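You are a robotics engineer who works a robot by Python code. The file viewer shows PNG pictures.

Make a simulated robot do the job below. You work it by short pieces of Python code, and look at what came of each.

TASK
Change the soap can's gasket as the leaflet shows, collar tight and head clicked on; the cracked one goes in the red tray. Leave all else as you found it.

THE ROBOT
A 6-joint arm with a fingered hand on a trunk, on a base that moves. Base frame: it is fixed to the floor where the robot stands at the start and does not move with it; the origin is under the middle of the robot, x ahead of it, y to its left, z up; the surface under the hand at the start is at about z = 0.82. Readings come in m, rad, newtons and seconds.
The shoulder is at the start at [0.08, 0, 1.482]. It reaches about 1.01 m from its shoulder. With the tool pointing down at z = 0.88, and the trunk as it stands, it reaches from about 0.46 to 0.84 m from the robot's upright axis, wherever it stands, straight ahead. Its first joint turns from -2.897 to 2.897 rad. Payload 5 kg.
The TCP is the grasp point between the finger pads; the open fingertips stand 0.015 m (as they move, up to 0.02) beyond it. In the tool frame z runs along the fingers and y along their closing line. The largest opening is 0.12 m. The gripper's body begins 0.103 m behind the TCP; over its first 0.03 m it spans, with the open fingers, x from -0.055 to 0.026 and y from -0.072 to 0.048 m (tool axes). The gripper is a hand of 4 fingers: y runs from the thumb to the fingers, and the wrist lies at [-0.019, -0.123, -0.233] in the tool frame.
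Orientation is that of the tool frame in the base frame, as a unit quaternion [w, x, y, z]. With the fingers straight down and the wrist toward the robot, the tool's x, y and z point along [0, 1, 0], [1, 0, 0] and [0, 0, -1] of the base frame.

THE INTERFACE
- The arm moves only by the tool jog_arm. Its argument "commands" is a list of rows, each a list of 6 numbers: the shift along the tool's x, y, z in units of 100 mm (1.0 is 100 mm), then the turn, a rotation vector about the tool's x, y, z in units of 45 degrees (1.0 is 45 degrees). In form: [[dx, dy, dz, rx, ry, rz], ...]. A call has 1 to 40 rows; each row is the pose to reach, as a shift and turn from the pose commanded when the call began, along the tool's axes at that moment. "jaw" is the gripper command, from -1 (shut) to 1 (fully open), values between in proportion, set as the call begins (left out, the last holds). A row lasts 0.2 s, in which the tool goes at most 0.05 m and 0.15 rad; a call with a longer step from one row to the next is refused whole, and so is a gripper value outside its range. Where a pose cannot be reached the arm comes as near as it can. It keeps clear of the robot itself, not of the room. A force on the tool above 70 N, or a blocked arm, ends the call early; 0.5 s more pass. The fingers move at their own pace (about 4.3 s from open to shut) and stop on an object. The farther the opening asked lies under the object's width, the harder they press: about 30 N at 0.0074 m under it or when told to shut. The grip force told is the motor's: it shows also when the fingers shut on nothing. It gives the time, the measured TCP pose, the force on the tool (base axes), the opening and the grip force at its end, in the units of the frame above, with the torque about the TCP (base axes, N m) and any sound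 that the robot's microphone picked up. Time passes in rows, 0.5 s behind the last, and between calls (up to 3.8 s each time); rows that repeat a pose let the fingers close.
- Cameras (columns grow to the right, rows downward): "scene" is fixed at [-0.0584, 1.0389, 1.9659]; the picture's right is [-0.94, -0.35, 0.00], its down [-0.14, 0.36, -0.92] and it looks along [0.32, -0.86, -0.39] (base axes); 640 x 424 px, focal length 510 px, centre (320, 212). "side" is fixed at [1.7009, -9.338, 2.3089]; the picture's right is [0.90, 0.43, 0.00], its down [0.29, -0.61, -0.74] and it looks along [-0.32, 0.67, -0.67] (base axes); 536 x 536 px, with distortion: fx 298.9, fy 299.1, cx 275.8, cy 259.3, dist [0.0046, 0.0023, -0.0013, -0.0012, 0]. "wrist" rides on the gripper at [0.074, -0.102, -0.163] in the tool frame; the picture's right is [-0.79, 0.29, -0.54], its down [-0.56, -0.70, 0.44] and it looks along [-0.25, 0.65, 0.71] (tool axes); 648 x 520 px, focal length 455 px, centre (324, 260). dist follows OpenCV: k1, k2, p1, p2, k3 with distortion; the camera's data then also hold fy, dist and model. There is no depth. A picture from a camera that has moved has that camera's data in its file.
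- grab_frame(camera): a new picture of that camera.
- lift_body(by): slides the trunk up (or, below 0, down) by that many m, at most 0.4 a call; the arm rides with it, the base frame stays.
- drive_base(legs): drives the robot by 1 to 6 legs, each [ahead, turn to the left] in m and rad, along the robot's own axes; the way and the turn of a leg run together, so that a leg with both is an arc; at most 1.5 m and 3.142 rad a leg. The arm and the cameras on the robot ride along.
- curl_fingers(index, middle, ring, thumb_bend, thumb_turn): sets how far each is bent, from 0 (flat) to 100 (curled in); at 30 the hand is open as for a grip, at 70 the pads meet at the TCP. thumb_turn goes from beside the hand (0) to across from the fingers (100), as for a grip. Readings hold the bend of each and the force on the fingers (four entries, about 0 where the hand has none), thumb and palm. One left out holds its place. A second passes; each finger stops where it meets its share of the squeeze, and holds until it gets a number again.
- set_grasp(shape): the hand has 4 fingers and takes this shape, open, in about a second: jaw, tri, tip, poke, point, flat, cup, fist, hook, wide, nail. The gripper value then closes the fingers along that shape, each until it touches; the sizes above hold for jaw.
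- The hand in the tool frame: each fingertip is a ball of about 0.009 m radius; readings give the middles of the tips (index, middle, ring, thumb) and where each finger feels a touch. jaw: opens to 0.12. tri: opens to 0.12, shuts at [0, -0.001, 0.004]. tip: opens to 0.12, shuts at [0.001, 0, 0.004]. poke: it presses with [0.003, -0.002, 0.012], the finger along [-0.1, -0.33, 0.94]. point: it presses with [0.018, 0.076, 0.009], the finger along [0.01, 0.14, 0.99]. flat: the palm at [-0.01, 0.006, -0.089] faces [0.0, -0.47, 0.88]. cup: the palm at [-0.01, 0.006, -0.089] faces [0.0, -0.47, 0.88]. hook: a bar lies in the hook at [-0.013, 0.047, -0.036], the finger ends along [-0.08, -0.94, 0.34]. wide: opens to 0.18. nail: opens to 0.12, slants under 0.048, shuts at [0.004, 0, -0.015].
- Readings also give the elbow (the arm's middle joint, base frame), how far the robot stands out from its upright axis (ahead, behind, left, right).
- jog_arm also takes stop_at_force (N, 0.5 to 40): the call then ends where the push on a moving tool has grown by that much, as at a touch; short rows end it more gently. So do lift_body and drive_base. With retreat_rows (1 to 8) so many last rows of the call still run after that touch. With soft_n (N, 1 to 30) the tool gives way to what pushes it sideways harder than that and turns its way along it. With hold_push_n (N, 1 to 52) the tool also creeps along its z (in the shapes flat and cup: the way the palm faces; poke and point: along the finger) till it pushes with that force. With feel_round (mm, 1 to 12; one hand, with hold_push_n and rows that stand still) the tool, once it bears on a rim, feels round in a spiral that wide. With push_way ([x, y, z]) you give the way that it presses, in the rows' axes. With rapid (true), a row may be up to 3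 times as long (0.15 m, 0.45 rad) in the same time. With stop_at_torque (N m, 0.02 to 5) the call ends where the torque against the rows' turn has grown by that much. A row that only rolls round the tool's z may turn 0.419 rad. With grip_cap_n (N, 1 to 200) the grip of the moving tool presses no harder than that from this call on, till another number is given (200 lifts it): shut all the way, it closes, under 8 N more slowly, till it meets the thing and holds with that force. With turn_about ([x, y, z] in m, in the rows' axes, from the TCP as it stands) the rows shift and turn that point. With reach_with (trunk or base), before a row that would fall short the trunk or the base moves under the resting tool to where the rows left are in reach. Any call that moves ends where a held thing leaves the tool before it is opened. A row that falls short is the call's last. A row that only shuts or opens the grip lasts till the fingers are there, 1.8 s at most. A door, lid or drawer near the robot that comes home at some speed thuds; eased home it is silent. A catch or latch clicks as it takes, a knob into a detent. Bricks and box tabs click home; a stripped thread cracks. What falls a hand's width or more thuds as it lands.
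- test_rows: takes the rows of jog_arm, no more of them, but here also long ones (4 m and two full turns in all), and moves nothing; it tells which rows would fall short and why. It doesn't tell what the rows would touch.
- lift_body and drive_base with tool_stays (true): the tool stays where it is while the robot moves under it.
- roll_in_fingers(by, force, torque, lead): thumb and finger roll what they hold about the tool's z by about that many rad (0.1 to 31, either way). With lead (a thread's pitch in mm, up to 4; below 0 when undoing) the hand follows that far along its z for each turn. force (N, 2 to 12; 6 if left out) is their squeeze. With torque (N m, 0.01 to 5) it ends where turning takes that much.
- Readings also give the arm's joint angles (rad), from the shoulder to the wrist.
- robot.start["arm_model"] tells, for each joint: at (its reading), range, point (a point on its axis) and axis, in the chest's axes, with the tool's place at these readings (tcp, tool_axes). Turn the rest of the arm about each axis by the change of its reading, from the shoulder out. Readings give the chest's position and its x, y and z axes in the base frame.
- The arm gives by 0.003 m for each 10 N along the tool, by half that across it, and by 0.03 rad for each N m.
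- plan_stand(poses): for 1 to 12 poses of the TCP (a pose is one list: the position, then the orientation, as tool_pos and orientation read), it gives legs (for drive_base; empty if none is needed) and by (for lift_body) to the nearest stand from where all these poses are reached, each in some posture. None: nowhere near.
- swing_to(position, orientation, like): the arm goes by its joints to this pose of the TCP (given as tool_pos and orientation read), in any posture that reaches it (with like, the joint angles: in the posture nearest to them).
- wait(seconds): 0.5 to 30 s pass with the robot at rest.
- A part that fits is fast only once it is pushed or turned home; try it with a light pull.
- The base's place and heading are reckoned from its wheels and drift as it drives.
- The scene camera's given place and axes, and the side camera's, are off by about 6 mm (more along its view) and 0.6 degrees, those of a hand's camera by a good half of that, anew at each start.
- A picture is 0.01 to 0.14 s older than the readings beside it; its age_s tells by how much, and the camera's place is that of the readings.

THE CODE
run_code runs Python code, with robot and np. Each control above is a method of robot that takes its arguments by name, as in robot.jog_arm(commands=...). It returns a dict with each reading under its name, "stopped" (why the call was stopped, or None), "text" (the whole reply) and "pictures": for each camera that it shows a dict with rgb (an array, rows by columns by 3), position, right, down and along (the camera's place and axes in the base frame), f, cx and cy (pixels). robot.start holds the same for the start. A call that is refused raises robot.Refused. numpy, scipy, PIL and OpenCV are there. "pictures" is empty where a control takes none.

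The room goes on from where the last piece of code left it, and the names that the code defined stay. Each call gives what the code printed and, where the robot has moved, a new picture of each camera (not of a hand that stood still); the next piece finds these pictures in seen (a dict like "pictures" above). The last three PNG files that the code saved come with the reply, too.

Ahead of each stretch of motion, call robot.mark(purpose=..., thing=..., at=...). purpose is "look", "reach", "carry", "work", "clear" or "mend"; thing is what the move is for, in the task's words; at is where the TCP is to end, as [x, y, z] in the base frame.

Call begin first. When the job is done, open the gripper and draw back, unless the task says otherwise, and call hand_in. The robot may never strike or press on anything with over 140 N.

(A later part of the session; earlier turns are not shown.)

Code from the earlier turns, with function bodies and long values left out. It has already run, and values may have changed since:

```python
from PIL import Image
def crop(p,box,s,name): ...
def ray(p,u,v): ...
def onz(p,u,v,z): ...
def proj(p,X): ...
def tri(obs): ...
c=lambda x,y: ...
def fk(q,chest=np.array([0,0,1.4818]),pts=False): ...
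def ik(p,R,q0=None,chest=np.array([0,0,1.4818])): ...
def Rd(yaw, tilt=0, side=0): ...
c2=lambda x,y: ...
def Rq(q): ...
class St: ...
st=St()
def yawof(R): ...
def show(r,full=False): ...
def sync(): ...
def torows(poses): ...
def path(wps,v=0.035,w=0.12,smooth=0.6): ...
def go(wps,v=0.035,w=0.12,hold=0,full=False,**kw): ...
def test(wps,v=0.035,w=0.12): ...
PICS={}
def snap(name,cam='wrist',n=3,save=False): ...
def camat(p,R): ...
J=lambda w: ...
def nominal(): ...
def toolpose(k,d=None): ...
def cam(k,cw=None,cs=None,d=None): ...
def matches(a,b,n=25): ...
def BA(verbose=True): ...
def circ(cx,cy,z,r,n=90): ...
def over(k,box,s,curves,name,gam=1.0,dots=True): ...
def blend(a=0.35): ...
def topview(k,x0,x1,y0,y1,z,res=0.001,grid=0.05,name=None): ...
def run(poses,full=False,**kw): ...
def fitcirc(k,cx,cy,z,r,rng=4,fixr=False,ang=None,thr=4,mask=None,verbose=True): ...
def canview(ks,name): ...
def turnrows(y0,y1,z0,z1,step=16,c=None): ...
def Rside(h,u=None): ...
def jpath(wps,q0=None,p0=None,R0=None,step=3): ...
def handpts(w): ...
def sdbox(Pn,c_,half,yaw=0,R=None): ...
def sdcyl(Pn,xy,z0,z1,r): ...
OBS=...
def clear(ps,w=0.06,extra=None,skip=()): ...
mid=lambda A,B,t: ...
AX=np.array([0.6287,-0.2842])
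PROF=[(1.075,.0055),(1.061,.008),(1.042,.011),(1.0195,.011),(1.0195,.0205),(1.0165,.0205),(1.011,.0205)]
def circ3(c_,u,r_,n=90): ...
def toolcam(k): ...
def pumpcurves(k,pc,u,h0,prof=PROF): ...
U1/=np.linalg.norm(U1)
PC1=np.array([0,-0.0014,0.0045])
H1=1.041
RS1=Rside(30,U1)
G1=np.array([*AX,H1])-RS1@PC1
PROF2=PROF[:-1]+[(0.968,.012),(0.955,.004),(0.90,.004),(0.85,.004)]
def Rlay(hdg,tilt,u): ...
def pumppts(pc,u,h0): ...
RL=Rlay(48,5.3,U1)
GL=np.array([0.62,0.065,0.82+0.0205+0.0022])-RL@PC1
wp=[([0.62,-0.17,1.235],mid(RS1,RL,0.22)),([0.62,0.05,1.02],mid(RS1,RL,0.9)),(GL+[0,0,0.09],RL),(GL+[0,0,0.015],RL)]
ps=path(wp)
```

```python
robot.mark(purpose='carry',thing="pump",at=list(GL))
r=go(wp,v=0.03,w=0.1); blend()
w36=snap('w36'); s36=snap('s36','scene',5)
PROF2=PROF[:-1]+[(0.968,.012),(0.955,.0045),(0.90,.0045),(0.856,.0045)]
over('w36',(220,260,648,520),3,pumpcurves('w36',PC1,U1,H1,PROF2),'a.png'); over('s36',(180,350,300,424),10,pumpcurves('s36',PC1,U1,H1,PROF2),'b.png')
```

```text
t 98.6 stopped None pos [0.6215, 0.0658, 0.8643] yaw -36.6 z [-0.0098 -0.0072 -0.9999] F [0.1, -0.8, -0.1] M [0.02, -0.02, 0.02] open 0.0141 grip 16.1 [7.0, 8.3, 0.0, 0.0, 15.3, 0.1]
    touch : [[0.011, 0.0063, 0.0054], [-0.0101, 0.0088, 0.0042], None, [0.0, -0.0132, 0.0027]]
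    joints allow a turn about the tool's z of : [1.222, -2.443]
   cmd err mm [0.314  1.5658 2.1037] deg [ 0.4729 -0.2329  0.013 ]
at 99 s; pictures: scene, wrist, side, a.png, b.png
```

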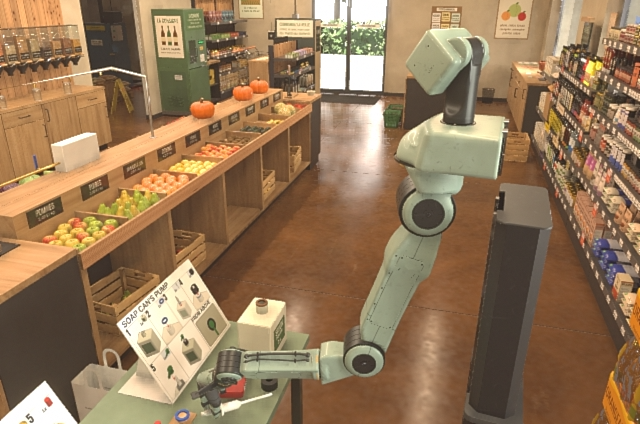

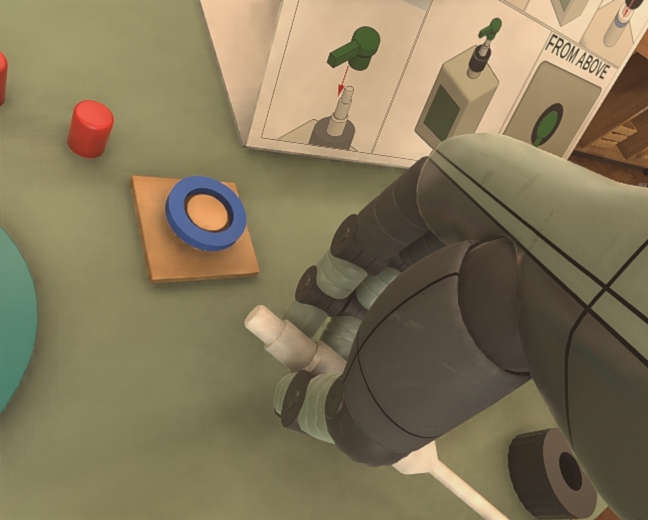

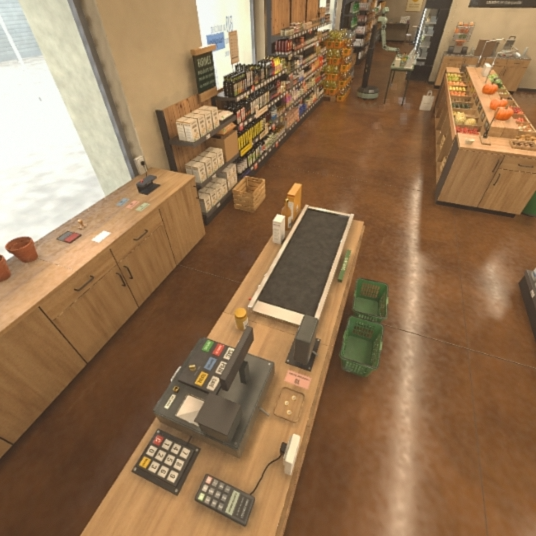

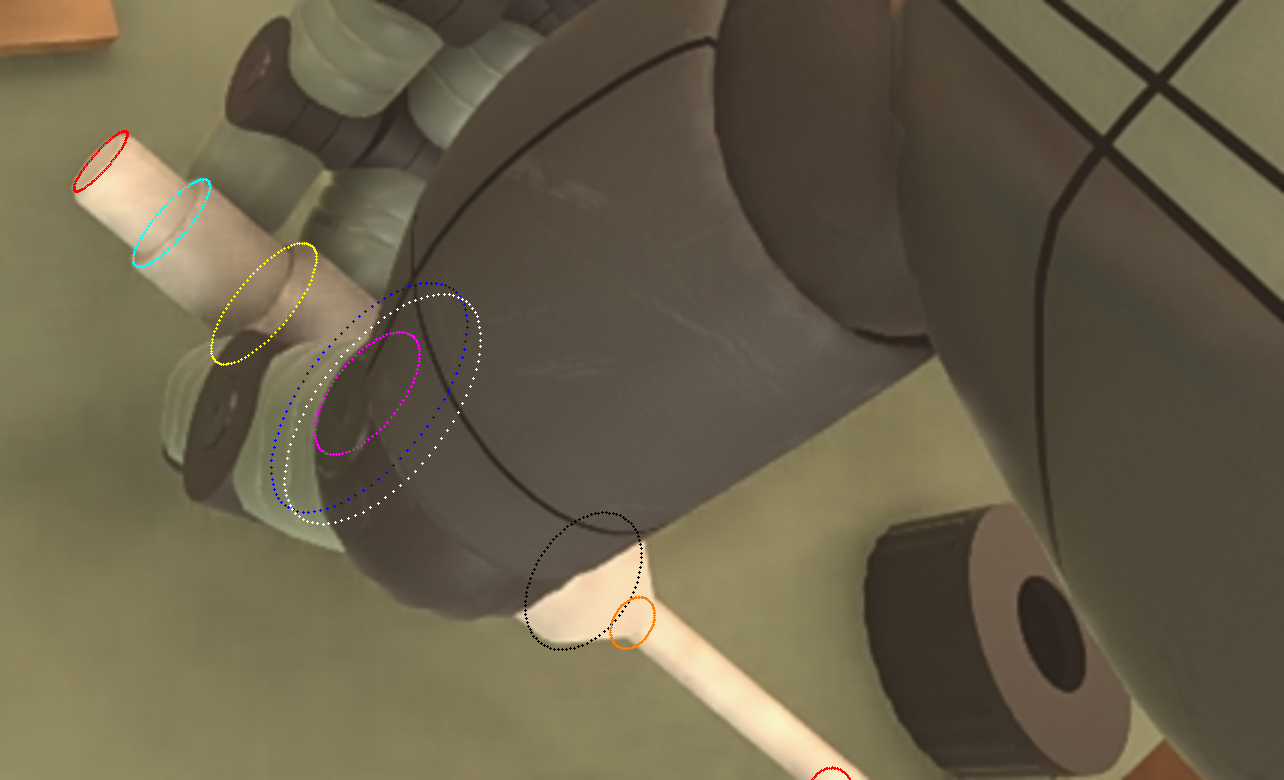

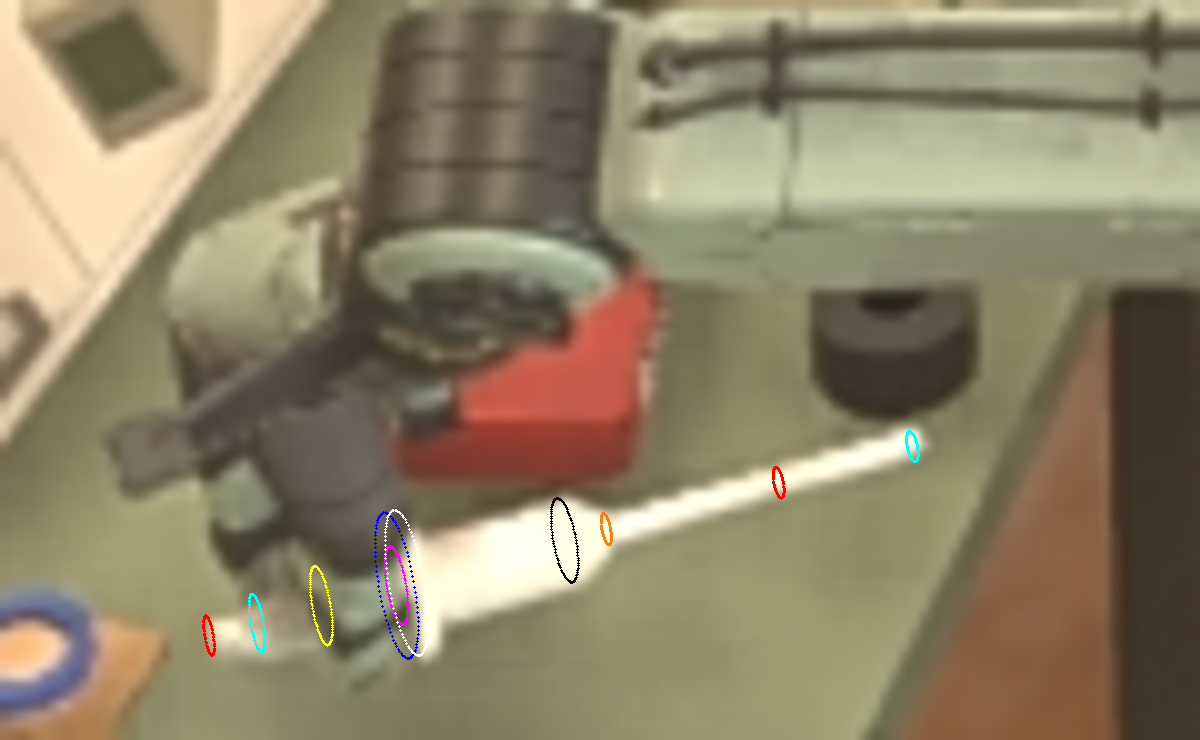

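```python
p0=st.p.copy()
zs=[0.859,0.855,0.852]+list(np.arange(0.851,0.8425,-0.001))
r=run([(np.array([p0[0],p0[1],z]),RL) for z in zs],stop_at_force=2.5)
w37=snap('w37'); s37=snap('s37','scene',5)
over('w37',(220,260,648,520),3,pumpcurves('w37',PC1,U1,H1,PROF2),'a.png')
PUMP_SET=dict(p=st.p.copy(),R=st.R.copy(),r=st.r)
if r['stopped'] and st.p[2]<0.851:
    robot.mark(purpose='clear',thing="pump",at=list(st.p+[0,0,0.06]))
    r=run([(st.p,st.R)],jaw=J(0.032))
    w38=snap('w38'); s38=snap('s38','scene',5)
    over('w38',(220,260,648,520),3,pumpcurves('w37',PC1,U1,H1,PROF2),'b.png'); over('s38',(180,350,300,424),10,pumpcurves('s37',PC1,U1,H1,PROF2),'c.png')
```

```text
t 101.7 stopped stopped in row 12: the force on the tool changed by as much as was asked; the commanded pose now lies on the row's line, as far along as the tool got pos [0.6215, 0.0643, 0.8456] yaw -36.5 z [-0.0143 -0.0161 -0.9998] F [0.3, -0.1, 1.6] M [-0.05, 0.04, 0.03] open 0.0144 grip 16.2 [7.2, 8.9, 0.0, 0.0, 15.7, 0.0]
    touch : [[0.0123, 0.0072, 0.0053], [-0.0101, 0.0077, 0.0037], None, [0.0002, -0.0128, 0.0035]]
    joints allow a turn about the tool's z of : [1.047, -2.269]
    stopped in row 12 : the force on the tool changed by as much as was asked; the commanded pose now lies on the row's line, as far along as the tool got
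   cmd err mm [ 0.2041 -0.4822  0.    ] deg [-0.0392  0.0228  0.117 ]
t 103.3 stopped None pos [0.6216, 0.0643, 0.8455] yaw -36.5 z [-0.0134 -0.0135 -0.9998] F [0.2, -0.2, 0.2] M [-0.03, -0.01, 0.01] open 0.031 grip 0.1 [0.0, 0.1, 0.0, 0.0, 0.0, 0.1]
    mean force : [0.0, 0.0, 0.43]
    joints allow a turn about the tool's z of : [1.047, -2.269]
   cmd err mm [ 0.3041 -0.4822 -0.1   ] deg [ 0.1147 -0.0281  0.1163]
at 103 s; pictures: scene, wrist, side, a.png, b.png, c.png
```

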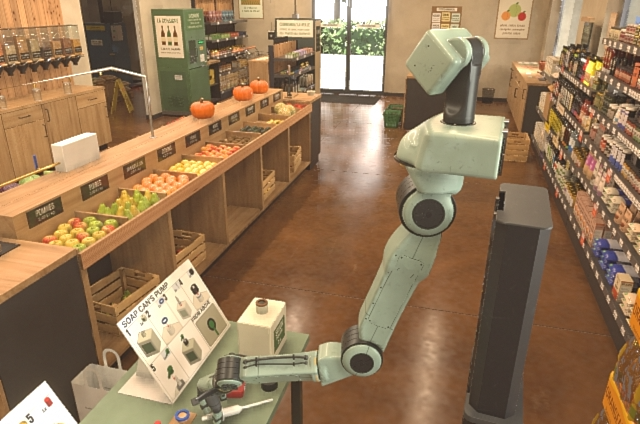

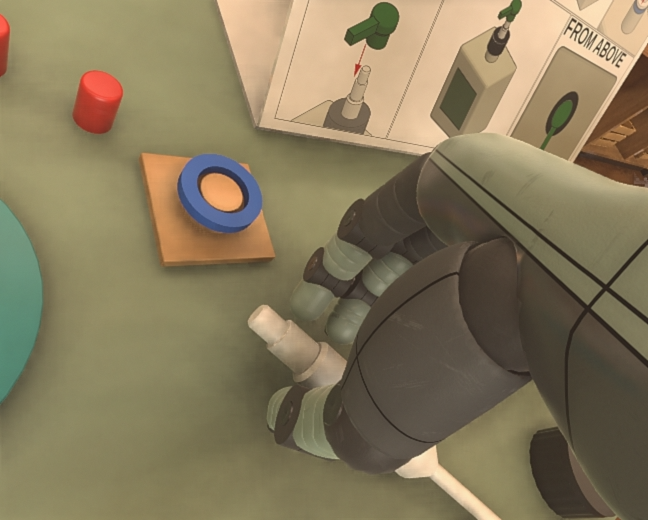

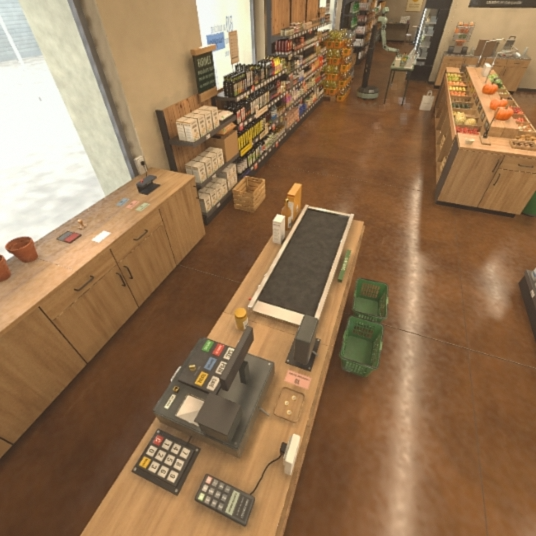

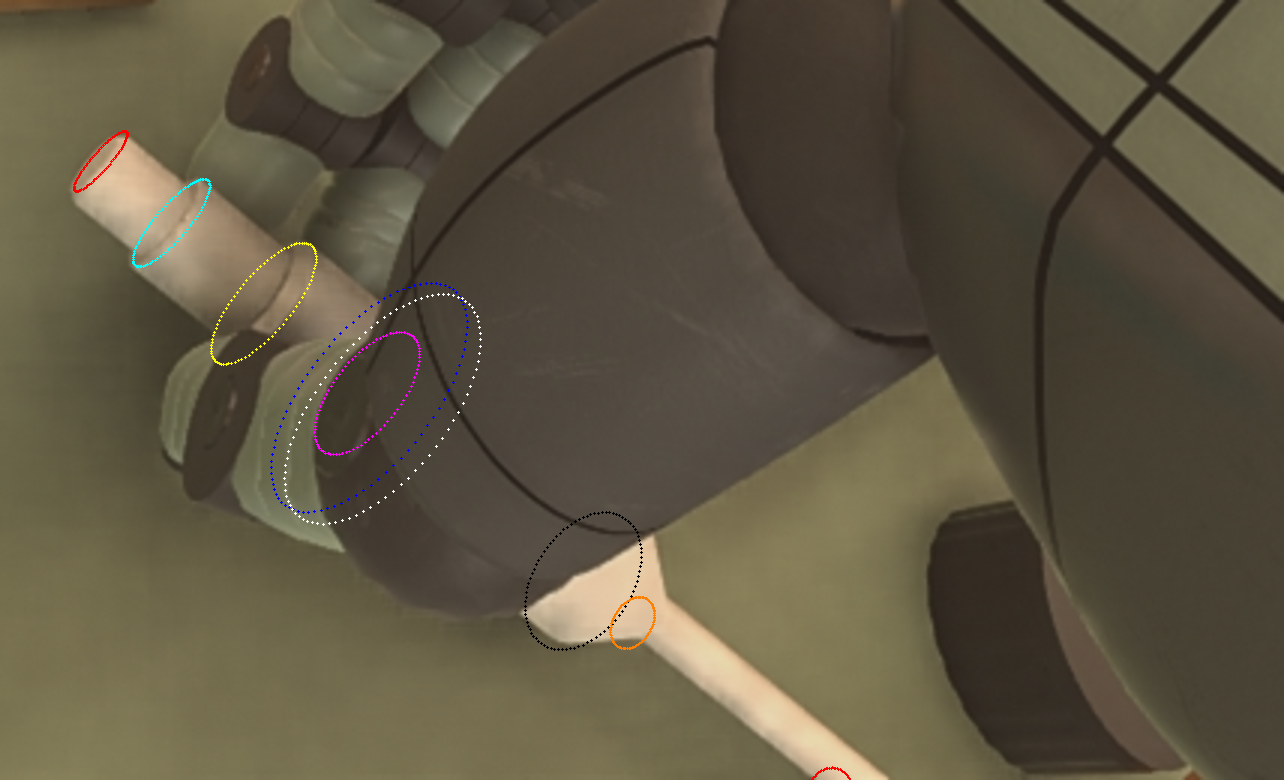

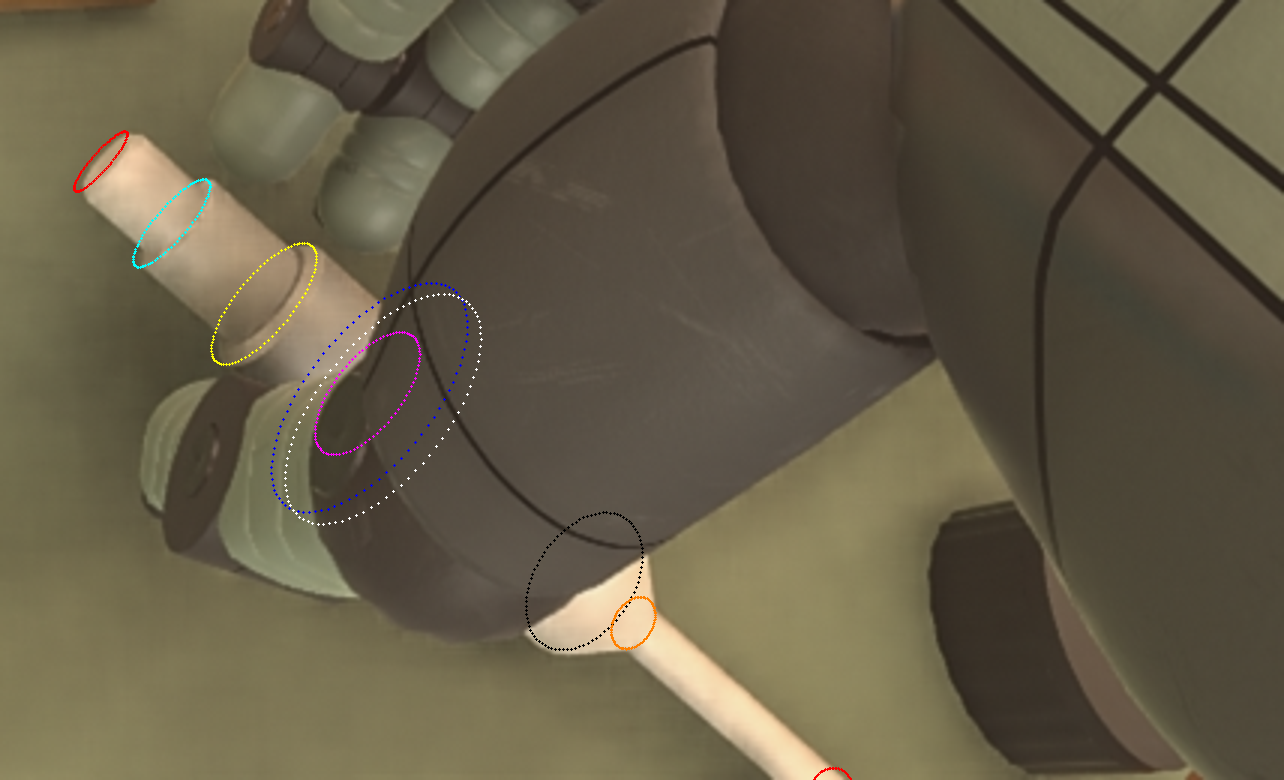

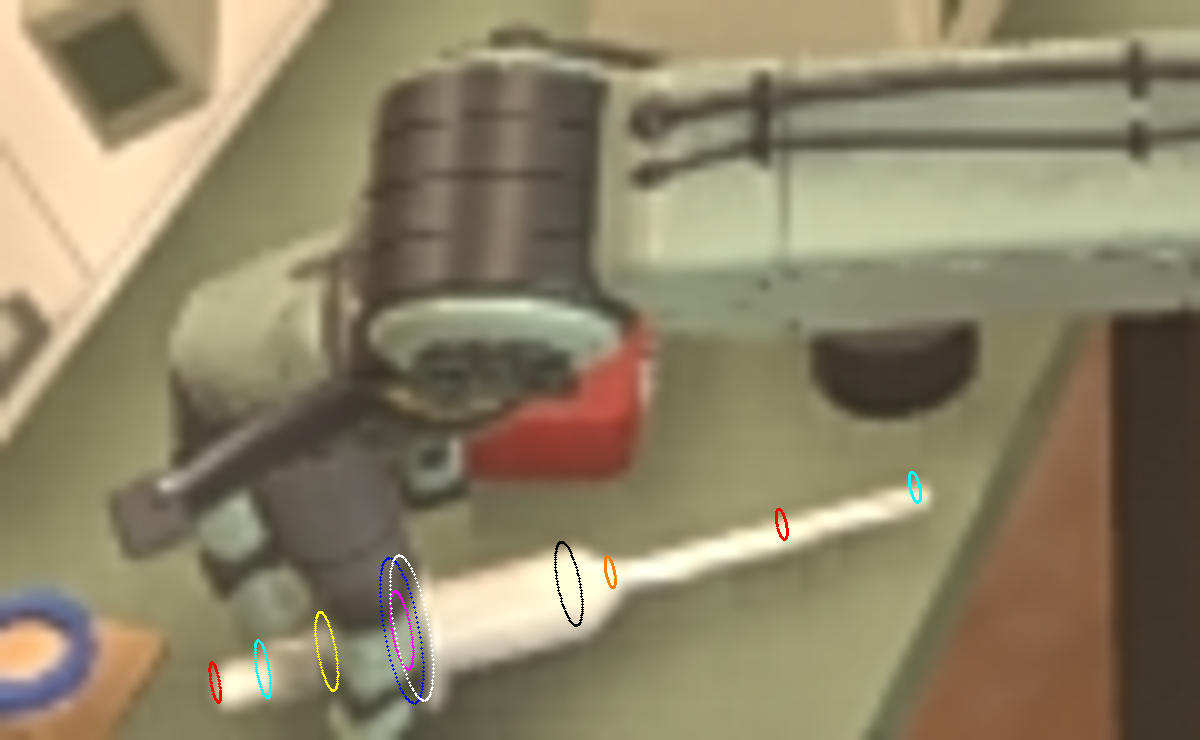

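```python
w39=snap('w39')
d=np.abs(w39['rgb'].astype(int)-w38['rgb']).max(2); print('changed px',(d>30).sum())
if (d>30).sum()<40:
    robot.mark(purpose='clear',thing="pump",at=list(st.p+[0,0,0.05]))
    r=go([(st.p+[0,0,0.05],st.R)],v=0.02,jaw=J(0.045)); blend()
    w40=snap('w40'); s40=snap('s40','scene',5)
    over('w40',(150,260,648,520),2.6,pumpcurves('w37',PC1,U1,H1,PROF2),'a.png')
wp=[([0.62,0.0,1.04],Rd(-36)),([0.627,-0.2,1.08],Rd(-30)),([*AX,1.06],Rd(-25))]
clear(path(wp),0.056,skip=('pump',));test(wp)
```

```text
changed px 0
t 104.7 stopped None pos [0.6203, 0.0654, 0.8971] yaw -36.5 z [-0.0134 -0.0135 -0.9998] F [-0.2, -0.3, -0.2] M [0.01, -0.03, 0.05] open 0.0414 grip 0.1 [0.1, 0.1, 0.1, 0.0, 0.1, 0.0]
    joints allow a turn about the tool's z of : [1.396, -2.618]
   cmd err mm [-0.9959  0.6178  1.5   ] deg [ 0.1147 -0.0281  0.1163]
15 rows; ik err 0.0000 dq 0.09 {'neck': (0.029, 14, 8)}
every row is in reach
fingertips at the last pose, as now bent (base frame): [[0.662, -0.288, 1.054], [0.652, -0.307, 1.054], [0.608, -0.311, 1.125], [0.599, -0.27, 1.055]]
at 105 s; pictures: scene, wrist, side, a.png
```

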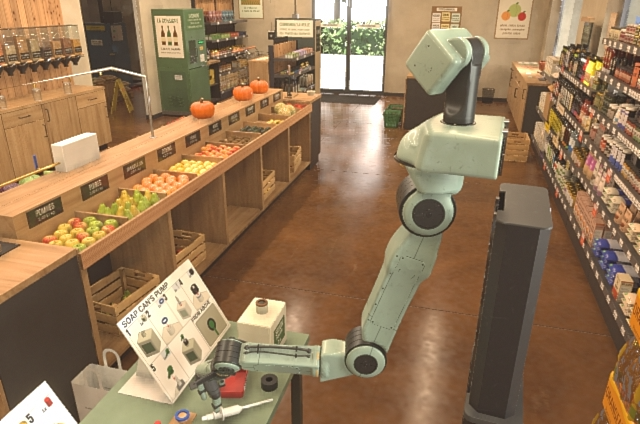

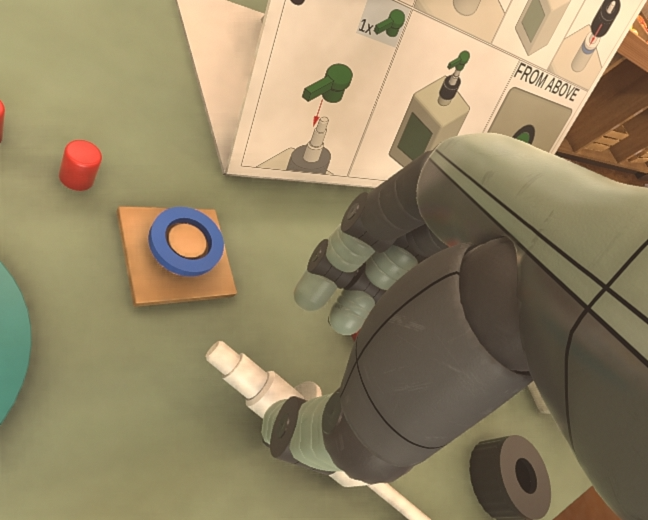

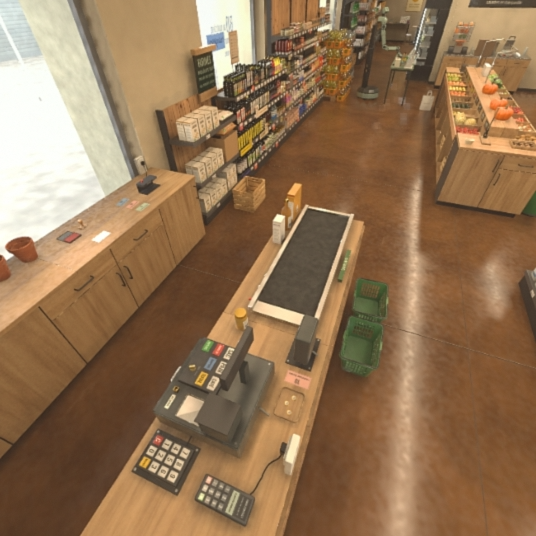

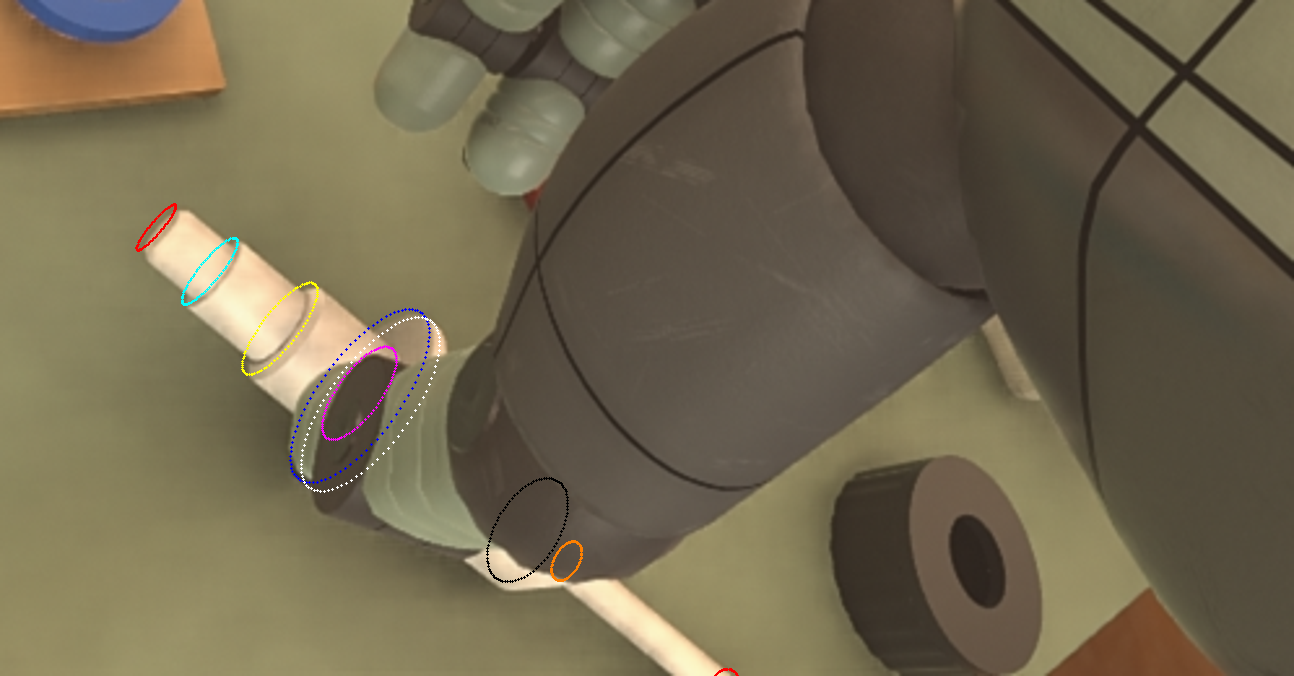

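```python
robot.mark(purpose='reach',thing="cracked gasket",at=[*AX,1.018])
r=go(wp,jaw=J(0.058)); blend()
w41=snap('w41'); s41=snap('s41','scene',5)
fitcirc('w41',*AX,1.0165,.0205); fitcirc('w41',*AX,1.0165,.0135)
cs3=[circ(*AX,1.0165,.0205),circ(*AX,1.0165,.0135),circ(*AX,1.011,.0205),circ(*AX,1.011,.0135),circ(*AX,.979,.0205)]
over('w41',(200,315,330,440),8,cs3,'a.png')
for k in ('w7','w25','w26','w36','w38','w40'):
    fitcirc(k,.705,.0957,.842,.0135,rng=5)
```

```text
t 108.1 stopped None pos [0.6299, -0.2847, 1.0591] yaw -25.0 z [-0.0022  0.0034 -1.    ] F [-0.3, 0.6, -0.3] M [0.01, -0.01, -0.05] open 0.0541 grip 0.1 [0.1, 0.1, 0.0, 0.0, 0.0, 0.0]
    joints allow a turn about the tool's z of : [2.443, -1.92]
   cmd err mm [ 1.2 -0.5 -0.9] deg [ 0.1934  0.1232 -0.0049]
w41 c [ 0.6283 -0.2836] r 0.0218 inl 60 89 px [270.1 383.4]
w41 c [ 0.6293 -0.2847] r 0.0133 inl 115 118 px [271.9 381.5]
w7 c [0.7052 0.0943] r 0.0108 inl 102 120 px [269.4 311.2]
w25 c [0.7059 0.0916] r 0.0110 inl 72 120 px [236.7 110.9]
w26 c [0.7056 0.0929] r 0.0110 inl 77 120 px [210.  134.6]
w36 c [0.7052 0.0948] r 0.0105 inl 119 120 px [207.9 212.1]
w38 c [0.7055 0.0946] r 0.0110 inl 55 80 px [221.1 191.8]
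w40 c [0.7055 0.0944] r 0.0113 inl 55 77 px [186.6 240.3]
at 108 s; pictures: scene, wrist, side, a.png
```

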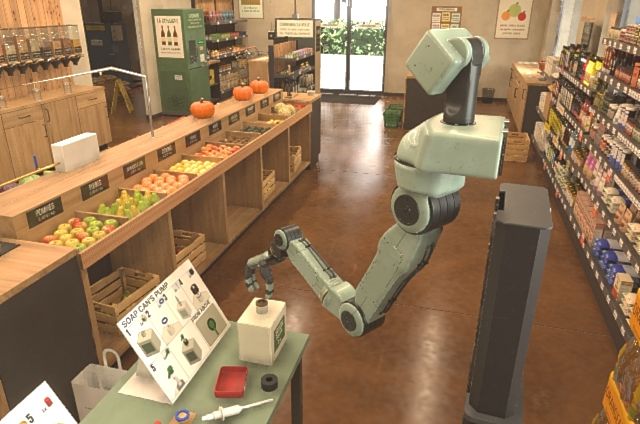

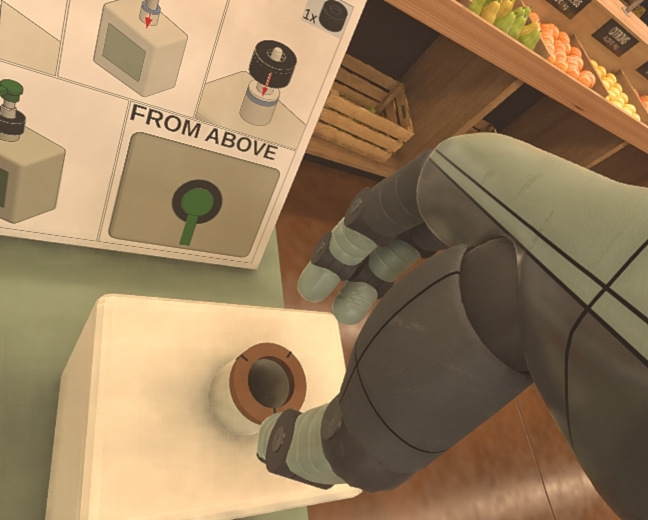

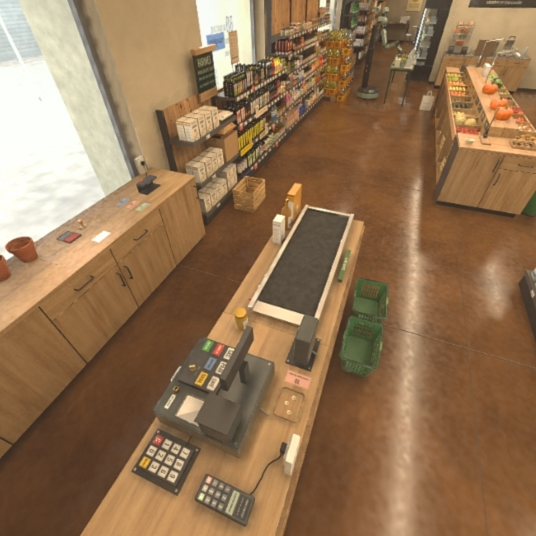

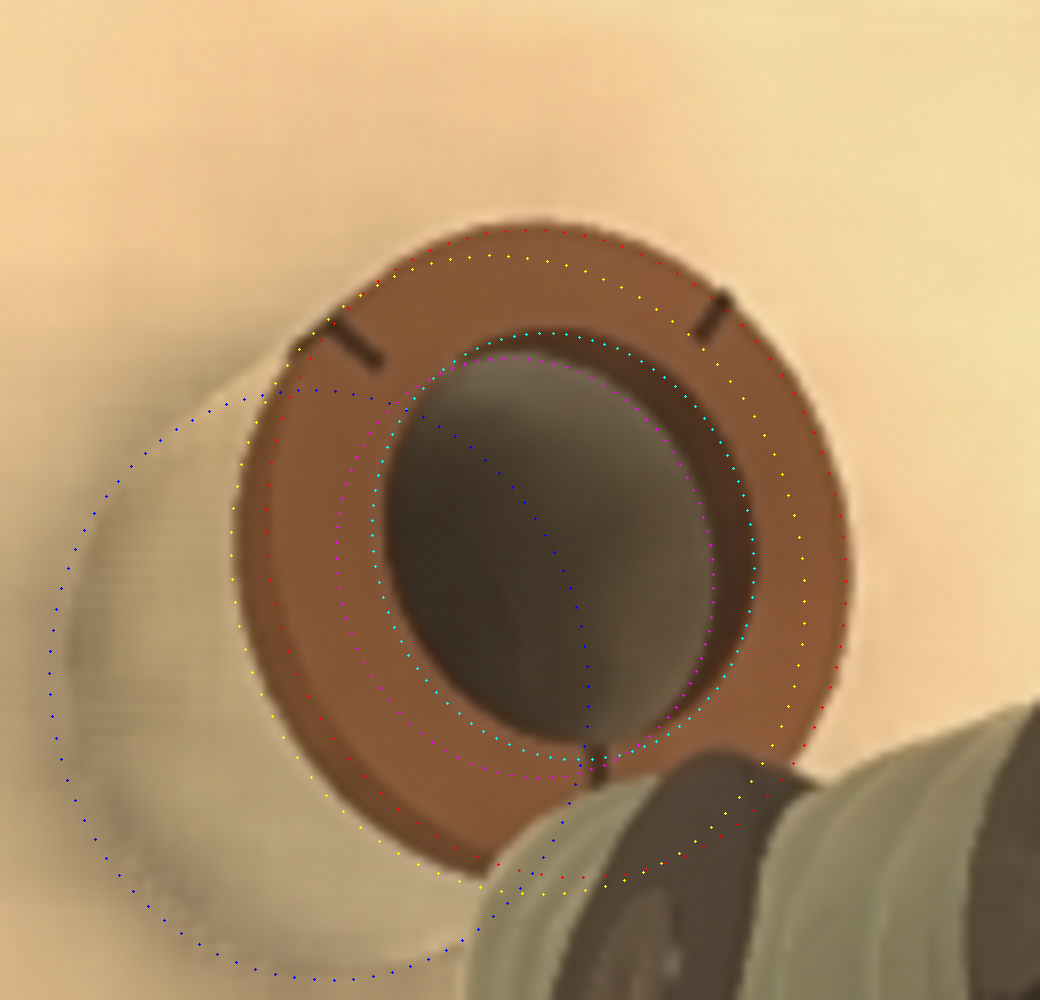

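```python
r=go([([0.629,-0.2844,1.0187],Rd(-25))],v=0.015,jaw=J(0.05)); blend()
w42=snap('w42'); fitcirc('w42',*AX,1.0165,.0133)
r=run([(st.p,st.R)]*2,jaw=-1,grip_cap_n=8,full=True)
w43=snap('w43'); fitcirc('w43',*AX,1.0165,.0133)
robot.mark(purpose='carry',thing="cracked gasket",at=[0.64,-0.082,0.84])
p0=st.p.copy()
r=run([(p0+[0,0,dz],st.R) for dz in (.002,.005,.010,.015,.02)],stop_at_force=8)
w44=snap('w44'); s44=snap('s44','scene',5)
Image.fromarray(np.hstack([PICS[k]['rgb'][270:430,225:385] for k in ('w42','w43','w44')])).resize((1680,560),Image.BICUBIC).save('b.png')
```

```text
t 109.4 stopped None pos [0.6285, -0.2845, 1.0178] yaw -25.1 z [-0.0028  0.0006 -1.    ] F [0.1, 0.5, 0.0] M [-0.05, 0.05, 0.02] open 0.0487 grip 0.0 [0.0, 0.0, 0.1, 0.0, 0.1, 0.0]
    joints allow a turn about the tool's z of : [2.094, -1.745]
   cmd err mm [-0.5 -0.1 -0.9] deg [ 0.0351  0.1582 -0.0664]
w42 c [ 0.6287 -0.2842] r 0.0133 inl 119 120 px [313.1 357.6]
time: 111.1
tool_pos: [0.6282, -0.2843, 1.018]
orientation: [0.0, 0.844, 0.537, -0.001]
ft_force: [0.2, 1.1, -0.4]
mean force: [0.07, 0.19, 0.21]
moment: [-0.03, 0.04, 0.02]
opening: 0.034
finger_force: 8.0
shape: tri
bend: [59.0, 59.0, 99.0, 58.0, 100.0]
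finger forces: [4.9, 3.5, 0.1, 0.1, 8.3, 0.0]
fingertips: [[0.0113, 0.0258, 0.0048], [-0.0107, 0.0253, 0.005], [-0.0331, -0.0075, -0.073], [0.0003, -0.0275, 0.0037]]
touch: [[0.0093, 0.0183, 0.0052], [-0.0095, 0.0172, 0.0051], -, [0.001, -0.0204, 0.0044]]
joint angles: [0.525, 0.314, 0.0, 1.578, 0.054, -1.25, -0.087]
elbow: [0.2224, -0.0828, 1.1772]
joints allow a turn about the tool's z of: [2.094, -1.745]
trunk travel left (down, up): [-0.835, 0.005]
robot x, y, heading: [-0.0006, -0.0011, -0.002]
stands out: [0.693, 0.296, 0.338, 0.352]
chest position: [0.0001, -0.0, 1.556]
chest axes: [[1.0, 0.0, 0.0], [0.0, 1.0, 0.0001], [0.0, -0.0001, 1.0]]
   cmd err mm [-0.625  0.135 -0.385] deg [-0.0738  0.0413 -0.0431]
w43 c [ 0.6294 -0.2849] r 0.0132 inl 118 120 px [314.4 356.1]
t 112.6 stopped None pos [0.6282, -0.2845, 1.0386] yaw -25.1 z [-0.0017 -0.0011 -1.    ] F [-1.4, 0.2, -0.3] M [-0.02, 0.0, 0.02] open 0.034 grip 8.2 [4.8, 3.5, 0.0, 0.1, 8.4, 0.0]
    touch : [[0.0086, 0.0175, 0.0049], [-0.0103, 0.0182, 0.0055], None, [-0.0007, -0.021, 0.0033]]
    joints allow a turn about the tool's z of : [2.269, -1.92]
   cmd err mm [-0.625 -0.065  0.215] deg [-0.0738  0.0413 -0.0431]
at 113 s; pictures: scene, wrist, side, b.png
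```

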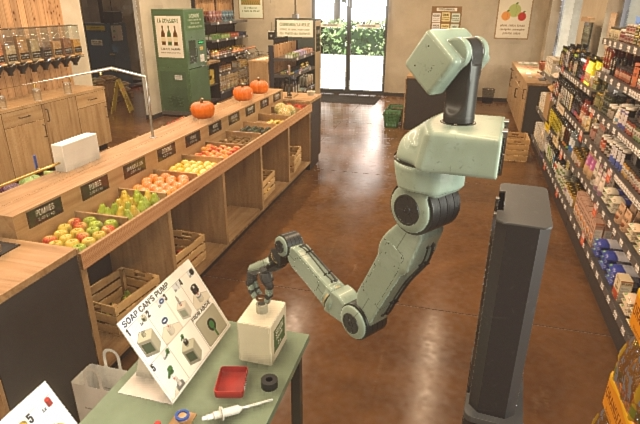

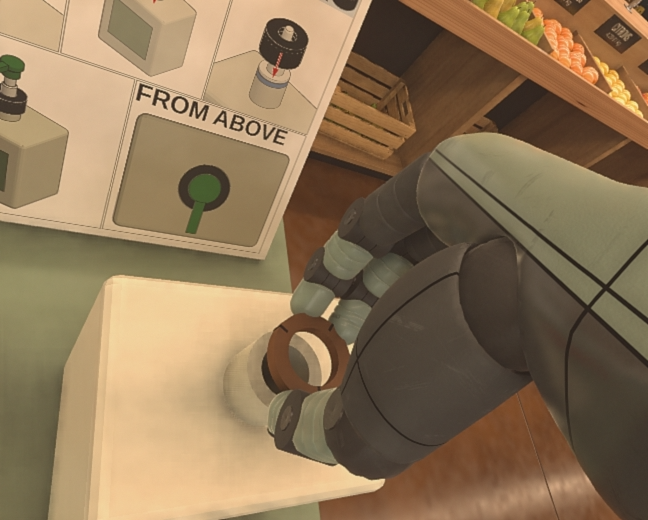

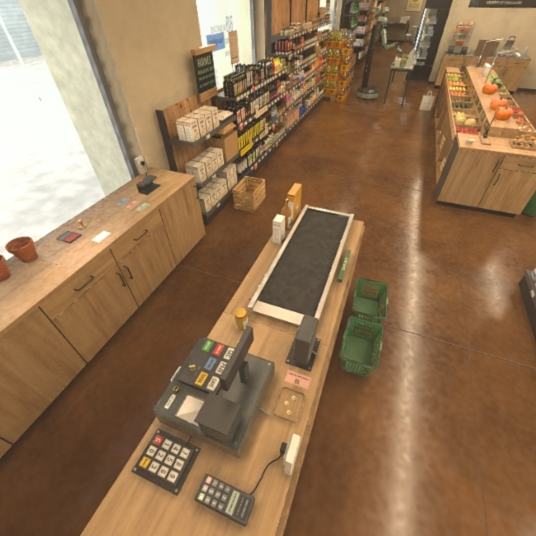

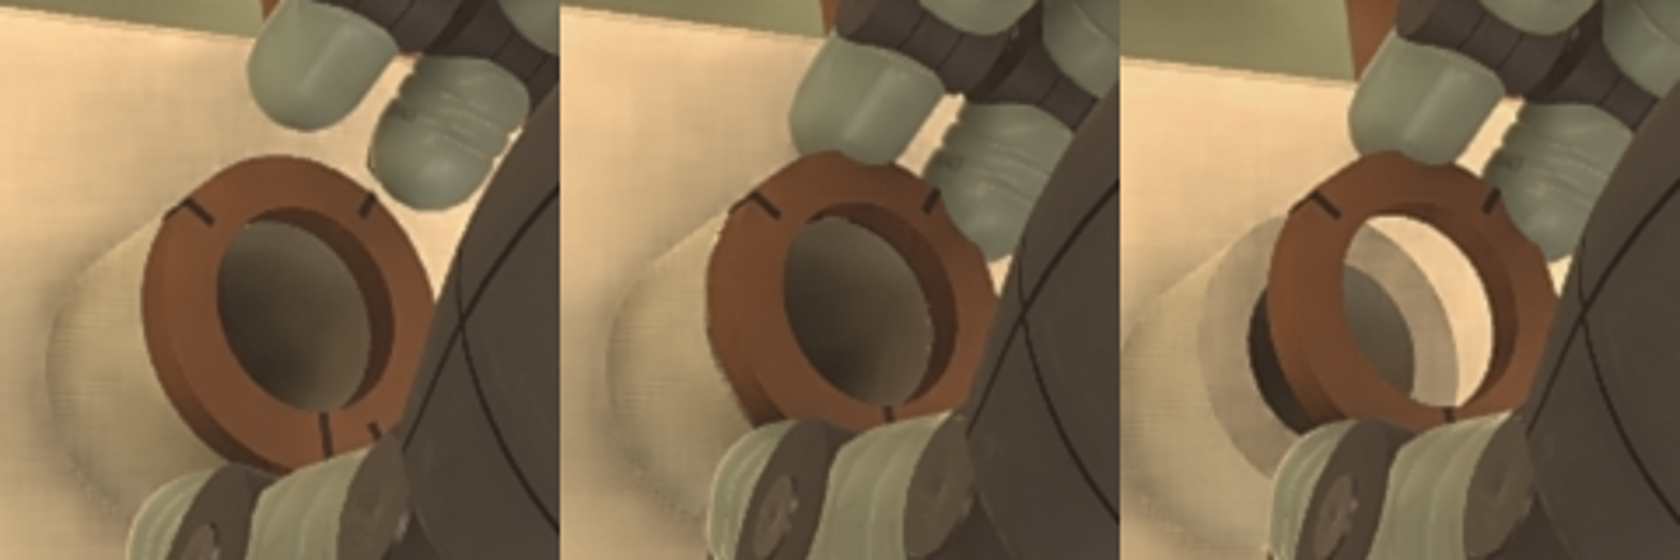

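```python
fitcirc('w44',*AX,1.0115,.0205,ang=[(120,270)],thr=2,fixr=True); fitcirc('w44',*AX,1.0115,.0133,ang=[(120,210),(-60,30)],thr=2)
OBS['tray']=lambda Q:np.maximum(sdbox(Q,[.6425,-.0885,.833],[.046,.06,.013],19.5),-sdbox(Q,[.6425,-.0885,.873],[.042,.056,.05],19.5))
def sdseg(Q,a,b,r_):
    a,b=np.array(a),np.array(b);t=np.clip((Q-a)@(b-a)/((b-a)@(b-a)),0,1);return np.linalg.norm(Q-a-np.outer(t,b-a),axis=1)-r_
OBS['lpump']=lambda Q:np.minimum(np.minimum(sdseg(Q,[.64,.087,.845],[.57,.01,.835],.012),sdseg(Q,[.57,.01,.835],[.495,-.074,.824],.005)),sdseg(Q,[.604,.047,.84],[.605,.048,.84],.0205))
TR=np.array([0.640,-0.082,0.841])
wp=[([0.632,-0.25,1.055],Rd(-30)),([0.64,-0.10,1.04],Rd(-52)),([0.64,-0.082,0.92],Rd(-62)),(TR+[0,0,0.012],Rd(-62))]
clear(path(wp+[(TR,Rd(-62))]),0.05,skip=('pump',));test(wp)
robot.mark(purpose='carry',thing="cracked gasket",at=list(TR))
r=go(wp); blend()
w45=snap('w45')
r=run([(TR+[0,0,dz],Rd(-62)) for dz in (.008,.004,.002,0)],stop_at_force=3)
w46=snap('w46'); s46=snap('s46','scene')
```

```text
w44 c [ 0.6297 -0.2844] r 0.0205 inl 41 43 px [286.2 370.5]
w44 c [ 0.6298 -0.2844] r 0.0132 inl 55 55 px [286.1 370.4]
13 rows; ik err 0.0000 dq 0.16 {'table': (0.006, 12, 0), 'can': (0.05, 0, 0), 'neck': (0.012, 0, 8), 'collar': (0.059, 12, 17), 'tray': (0.001, 12, 25), 'lpump': (0.055, 12, 28)}
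every row is in reach
fingertips at the last pose, as now bent (base frame): [[0.661, -0.099, 0.847], [0.642, -0.109, 0.847], [0.608, -0.093, 0.93], [0.627, -0.057, 0.849]]
t 115.7 stopped None pos [0.6394, -0.0794, 0.8521] yaw -61.8 z [-0.0034 -0.0029 -1.    ] F [0.3, 0.8, -0.8] M [0.01, 0.01, 0.01] open 0.033 grip 7.3 [4.4, 3.9, 0.1, 0.1, 8.5, 0.0]
    touch : [[0.0106, 0.0175, 0.0052], [-0.0095, 0.0176, 0.0045], None, [-0.0009, -0.0209, 0.003]]
    joints allow a turn about the tool's z of : [0.698, -2.269]
   cmd err mm [-0.6  2.6 -0.9] deg [-0.1666  0.1946  0.2392]
t 116.9 stopped None pos [0.6409, -0.0827, 0.839] yaw -62.1 z [ 0.0053  0.0034 -1.    ] F [-1.0, -0.7, 0.0] M [-0.02, -0.03, 0.04] open 0.0327 grip 8.4 [4.4, 3.7, 0.0, 0.0, 8.6, 0.0]
    touch : [[0.0097, 0.0177, 0.0054], [-0.0099, 0.0176, 0.0051], None, [-0.0005, -0.0205, 0.0041]]
    joints allow a turn about the tool's z of : [0.698, -2.269]
   cmd err mm [ 0.9 -0.7 -2. ] deg [ 0.1945 -0.306  -0.0944]
at 117 s; pictures: scene, wrist, side
```

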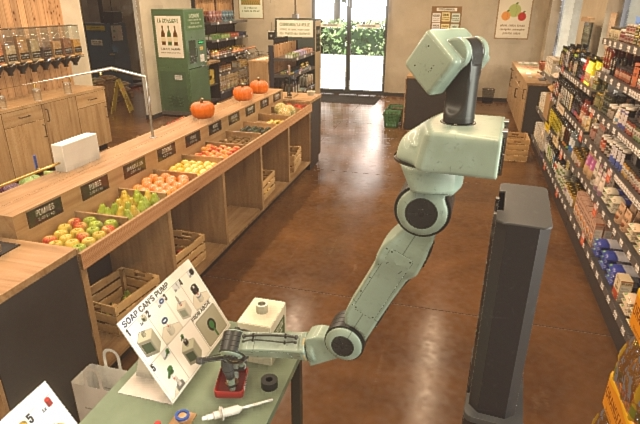

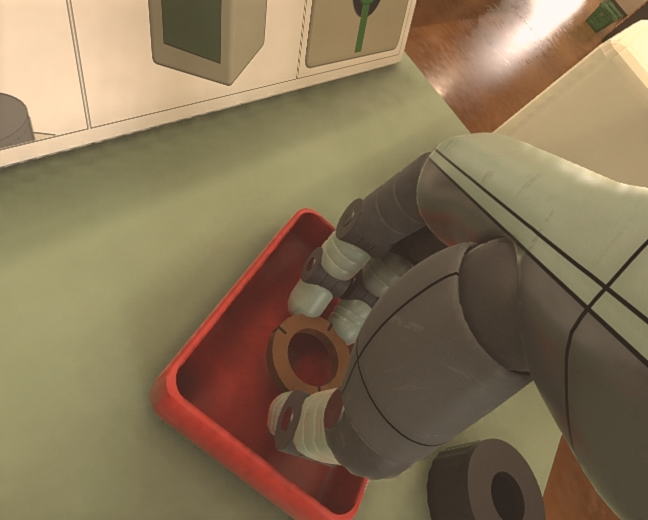

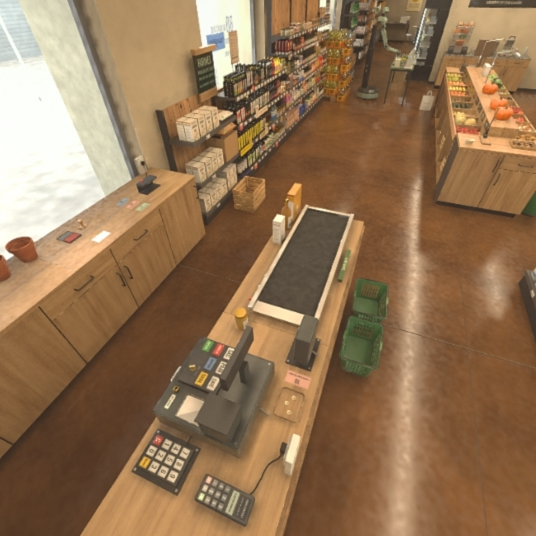

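```python
blend(0.5)
o=[('w7',269.4,311.2),('w25',236.7,110.9),('w26',210,134.6),('w36',207.9,212.1),('w38',221.1,191.8),('w40',186.6,240.3)]
NG,e=tri([(cam(k),u,v) for k,u,v in o]);print(NG,np.round(e,1).tolist())
robot.mark(purpose='clear',thing="cracked gasket",at=list(st.p+[0,0,0.06]))
r=run([(st.p,st.R)],jaw=J(0.048))
w47=snap('w47')
wp=[(st.p+[0,0,0.055],st.R),([0.67,0.0,0.915],Rd(-45)),([NG[0],NG[1]-0.005,0.905],Rd(-27)),([NG[0],NG[1],0.875],Rd(-25))]
ps=path(wp,v=0.028);clear(ps,0.05,skip=('pump',));test(wp)
robot.mark(purpose='reach',thing="new gasket",at=list(NG+[0,0,0.0045]))
r=run(ps); blend()
w48=snap('w48'); s48=snap('s48','scene',5)
csn=[circ(*NG[:2],NG[2]+.0025,.0206),circ(*NG[:2],NG[2]+.0025,.0133),circ(*NG[:2],NG[2]-.0025,.0206),circ(*NG[:2],NG[2]-.0025,.0133)]
over('w48',(215,310,345,435),8,csn,'a.png'); crop(s48,(160,340,300,424),8,'b.png')
```

```text
[0.7064 0.094  0.8404] [[0.3, 0.2], [-0.2, -0.4], [0.1, 0.3], [0.1, -0.3], [-0.3, 0.5], [-0.4, -0.1]]
t 118.4 stopped None pos [0.6405, -0.0826, 0.8389] yaw -62.1 z [ 0.0053  0.0034 -1.    ] F [-0.4, 0.2, 0.0] M [0.0, 0.02, 0.0] open 0.0471 grip 0.0 [0.0, 0.0, 0.0, 0.0, 0.0, 0.0]
    mean force : [-0.14, -0.02, -0.24]
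    joints allow a turn about the tool's z of : [0.698, -2.269]
   cmd err mm [ 0.05 -0.25 -1.1 ] deg [ 0.0972 -0.153  -0.0472]
12 rows; ik err 0.0000 dq 0.09 {'table': (0.017, 0, 8), 'can': (0.054, 1, 38), 'tray': (0.003, 0, 25), 'stand': (0.02, 11, 24), 'pegs': (0.046, 11, 0), 'leaflet': (0.041, 11, 4), 'lpump': (0.026, 11, 24)}
every row is in reach
fingertips at the last pose, as now bent (base frame): [[0.741, 0.09, 0.87], [0.732, 0.07, 0.87], [0.685, 0.067, 0.942], [0.676, 0.108, 0.871]]
t 121.2 stopped None pos [0.7069, 0.0954, 0.8765] yaw -25.1 z [ 0.0006  0.0028 -1.    ] F [0.8, -0.8, -0.4] M [0.0, -0.01, 0.0] open 0.0471 grip 0.1 [0.0, 0.0, 0.0, 0.1, 0.1, 0.0]
    joints allow a turn about the tool's z of : [0.698, -1.571]
   cmd err mm [0.486  1.4173 1.5   ] deg [ 0.1582 -0.0351 -0.0664]
at 121 s; pictures: scene, wrist, side, a.png, b.png
```

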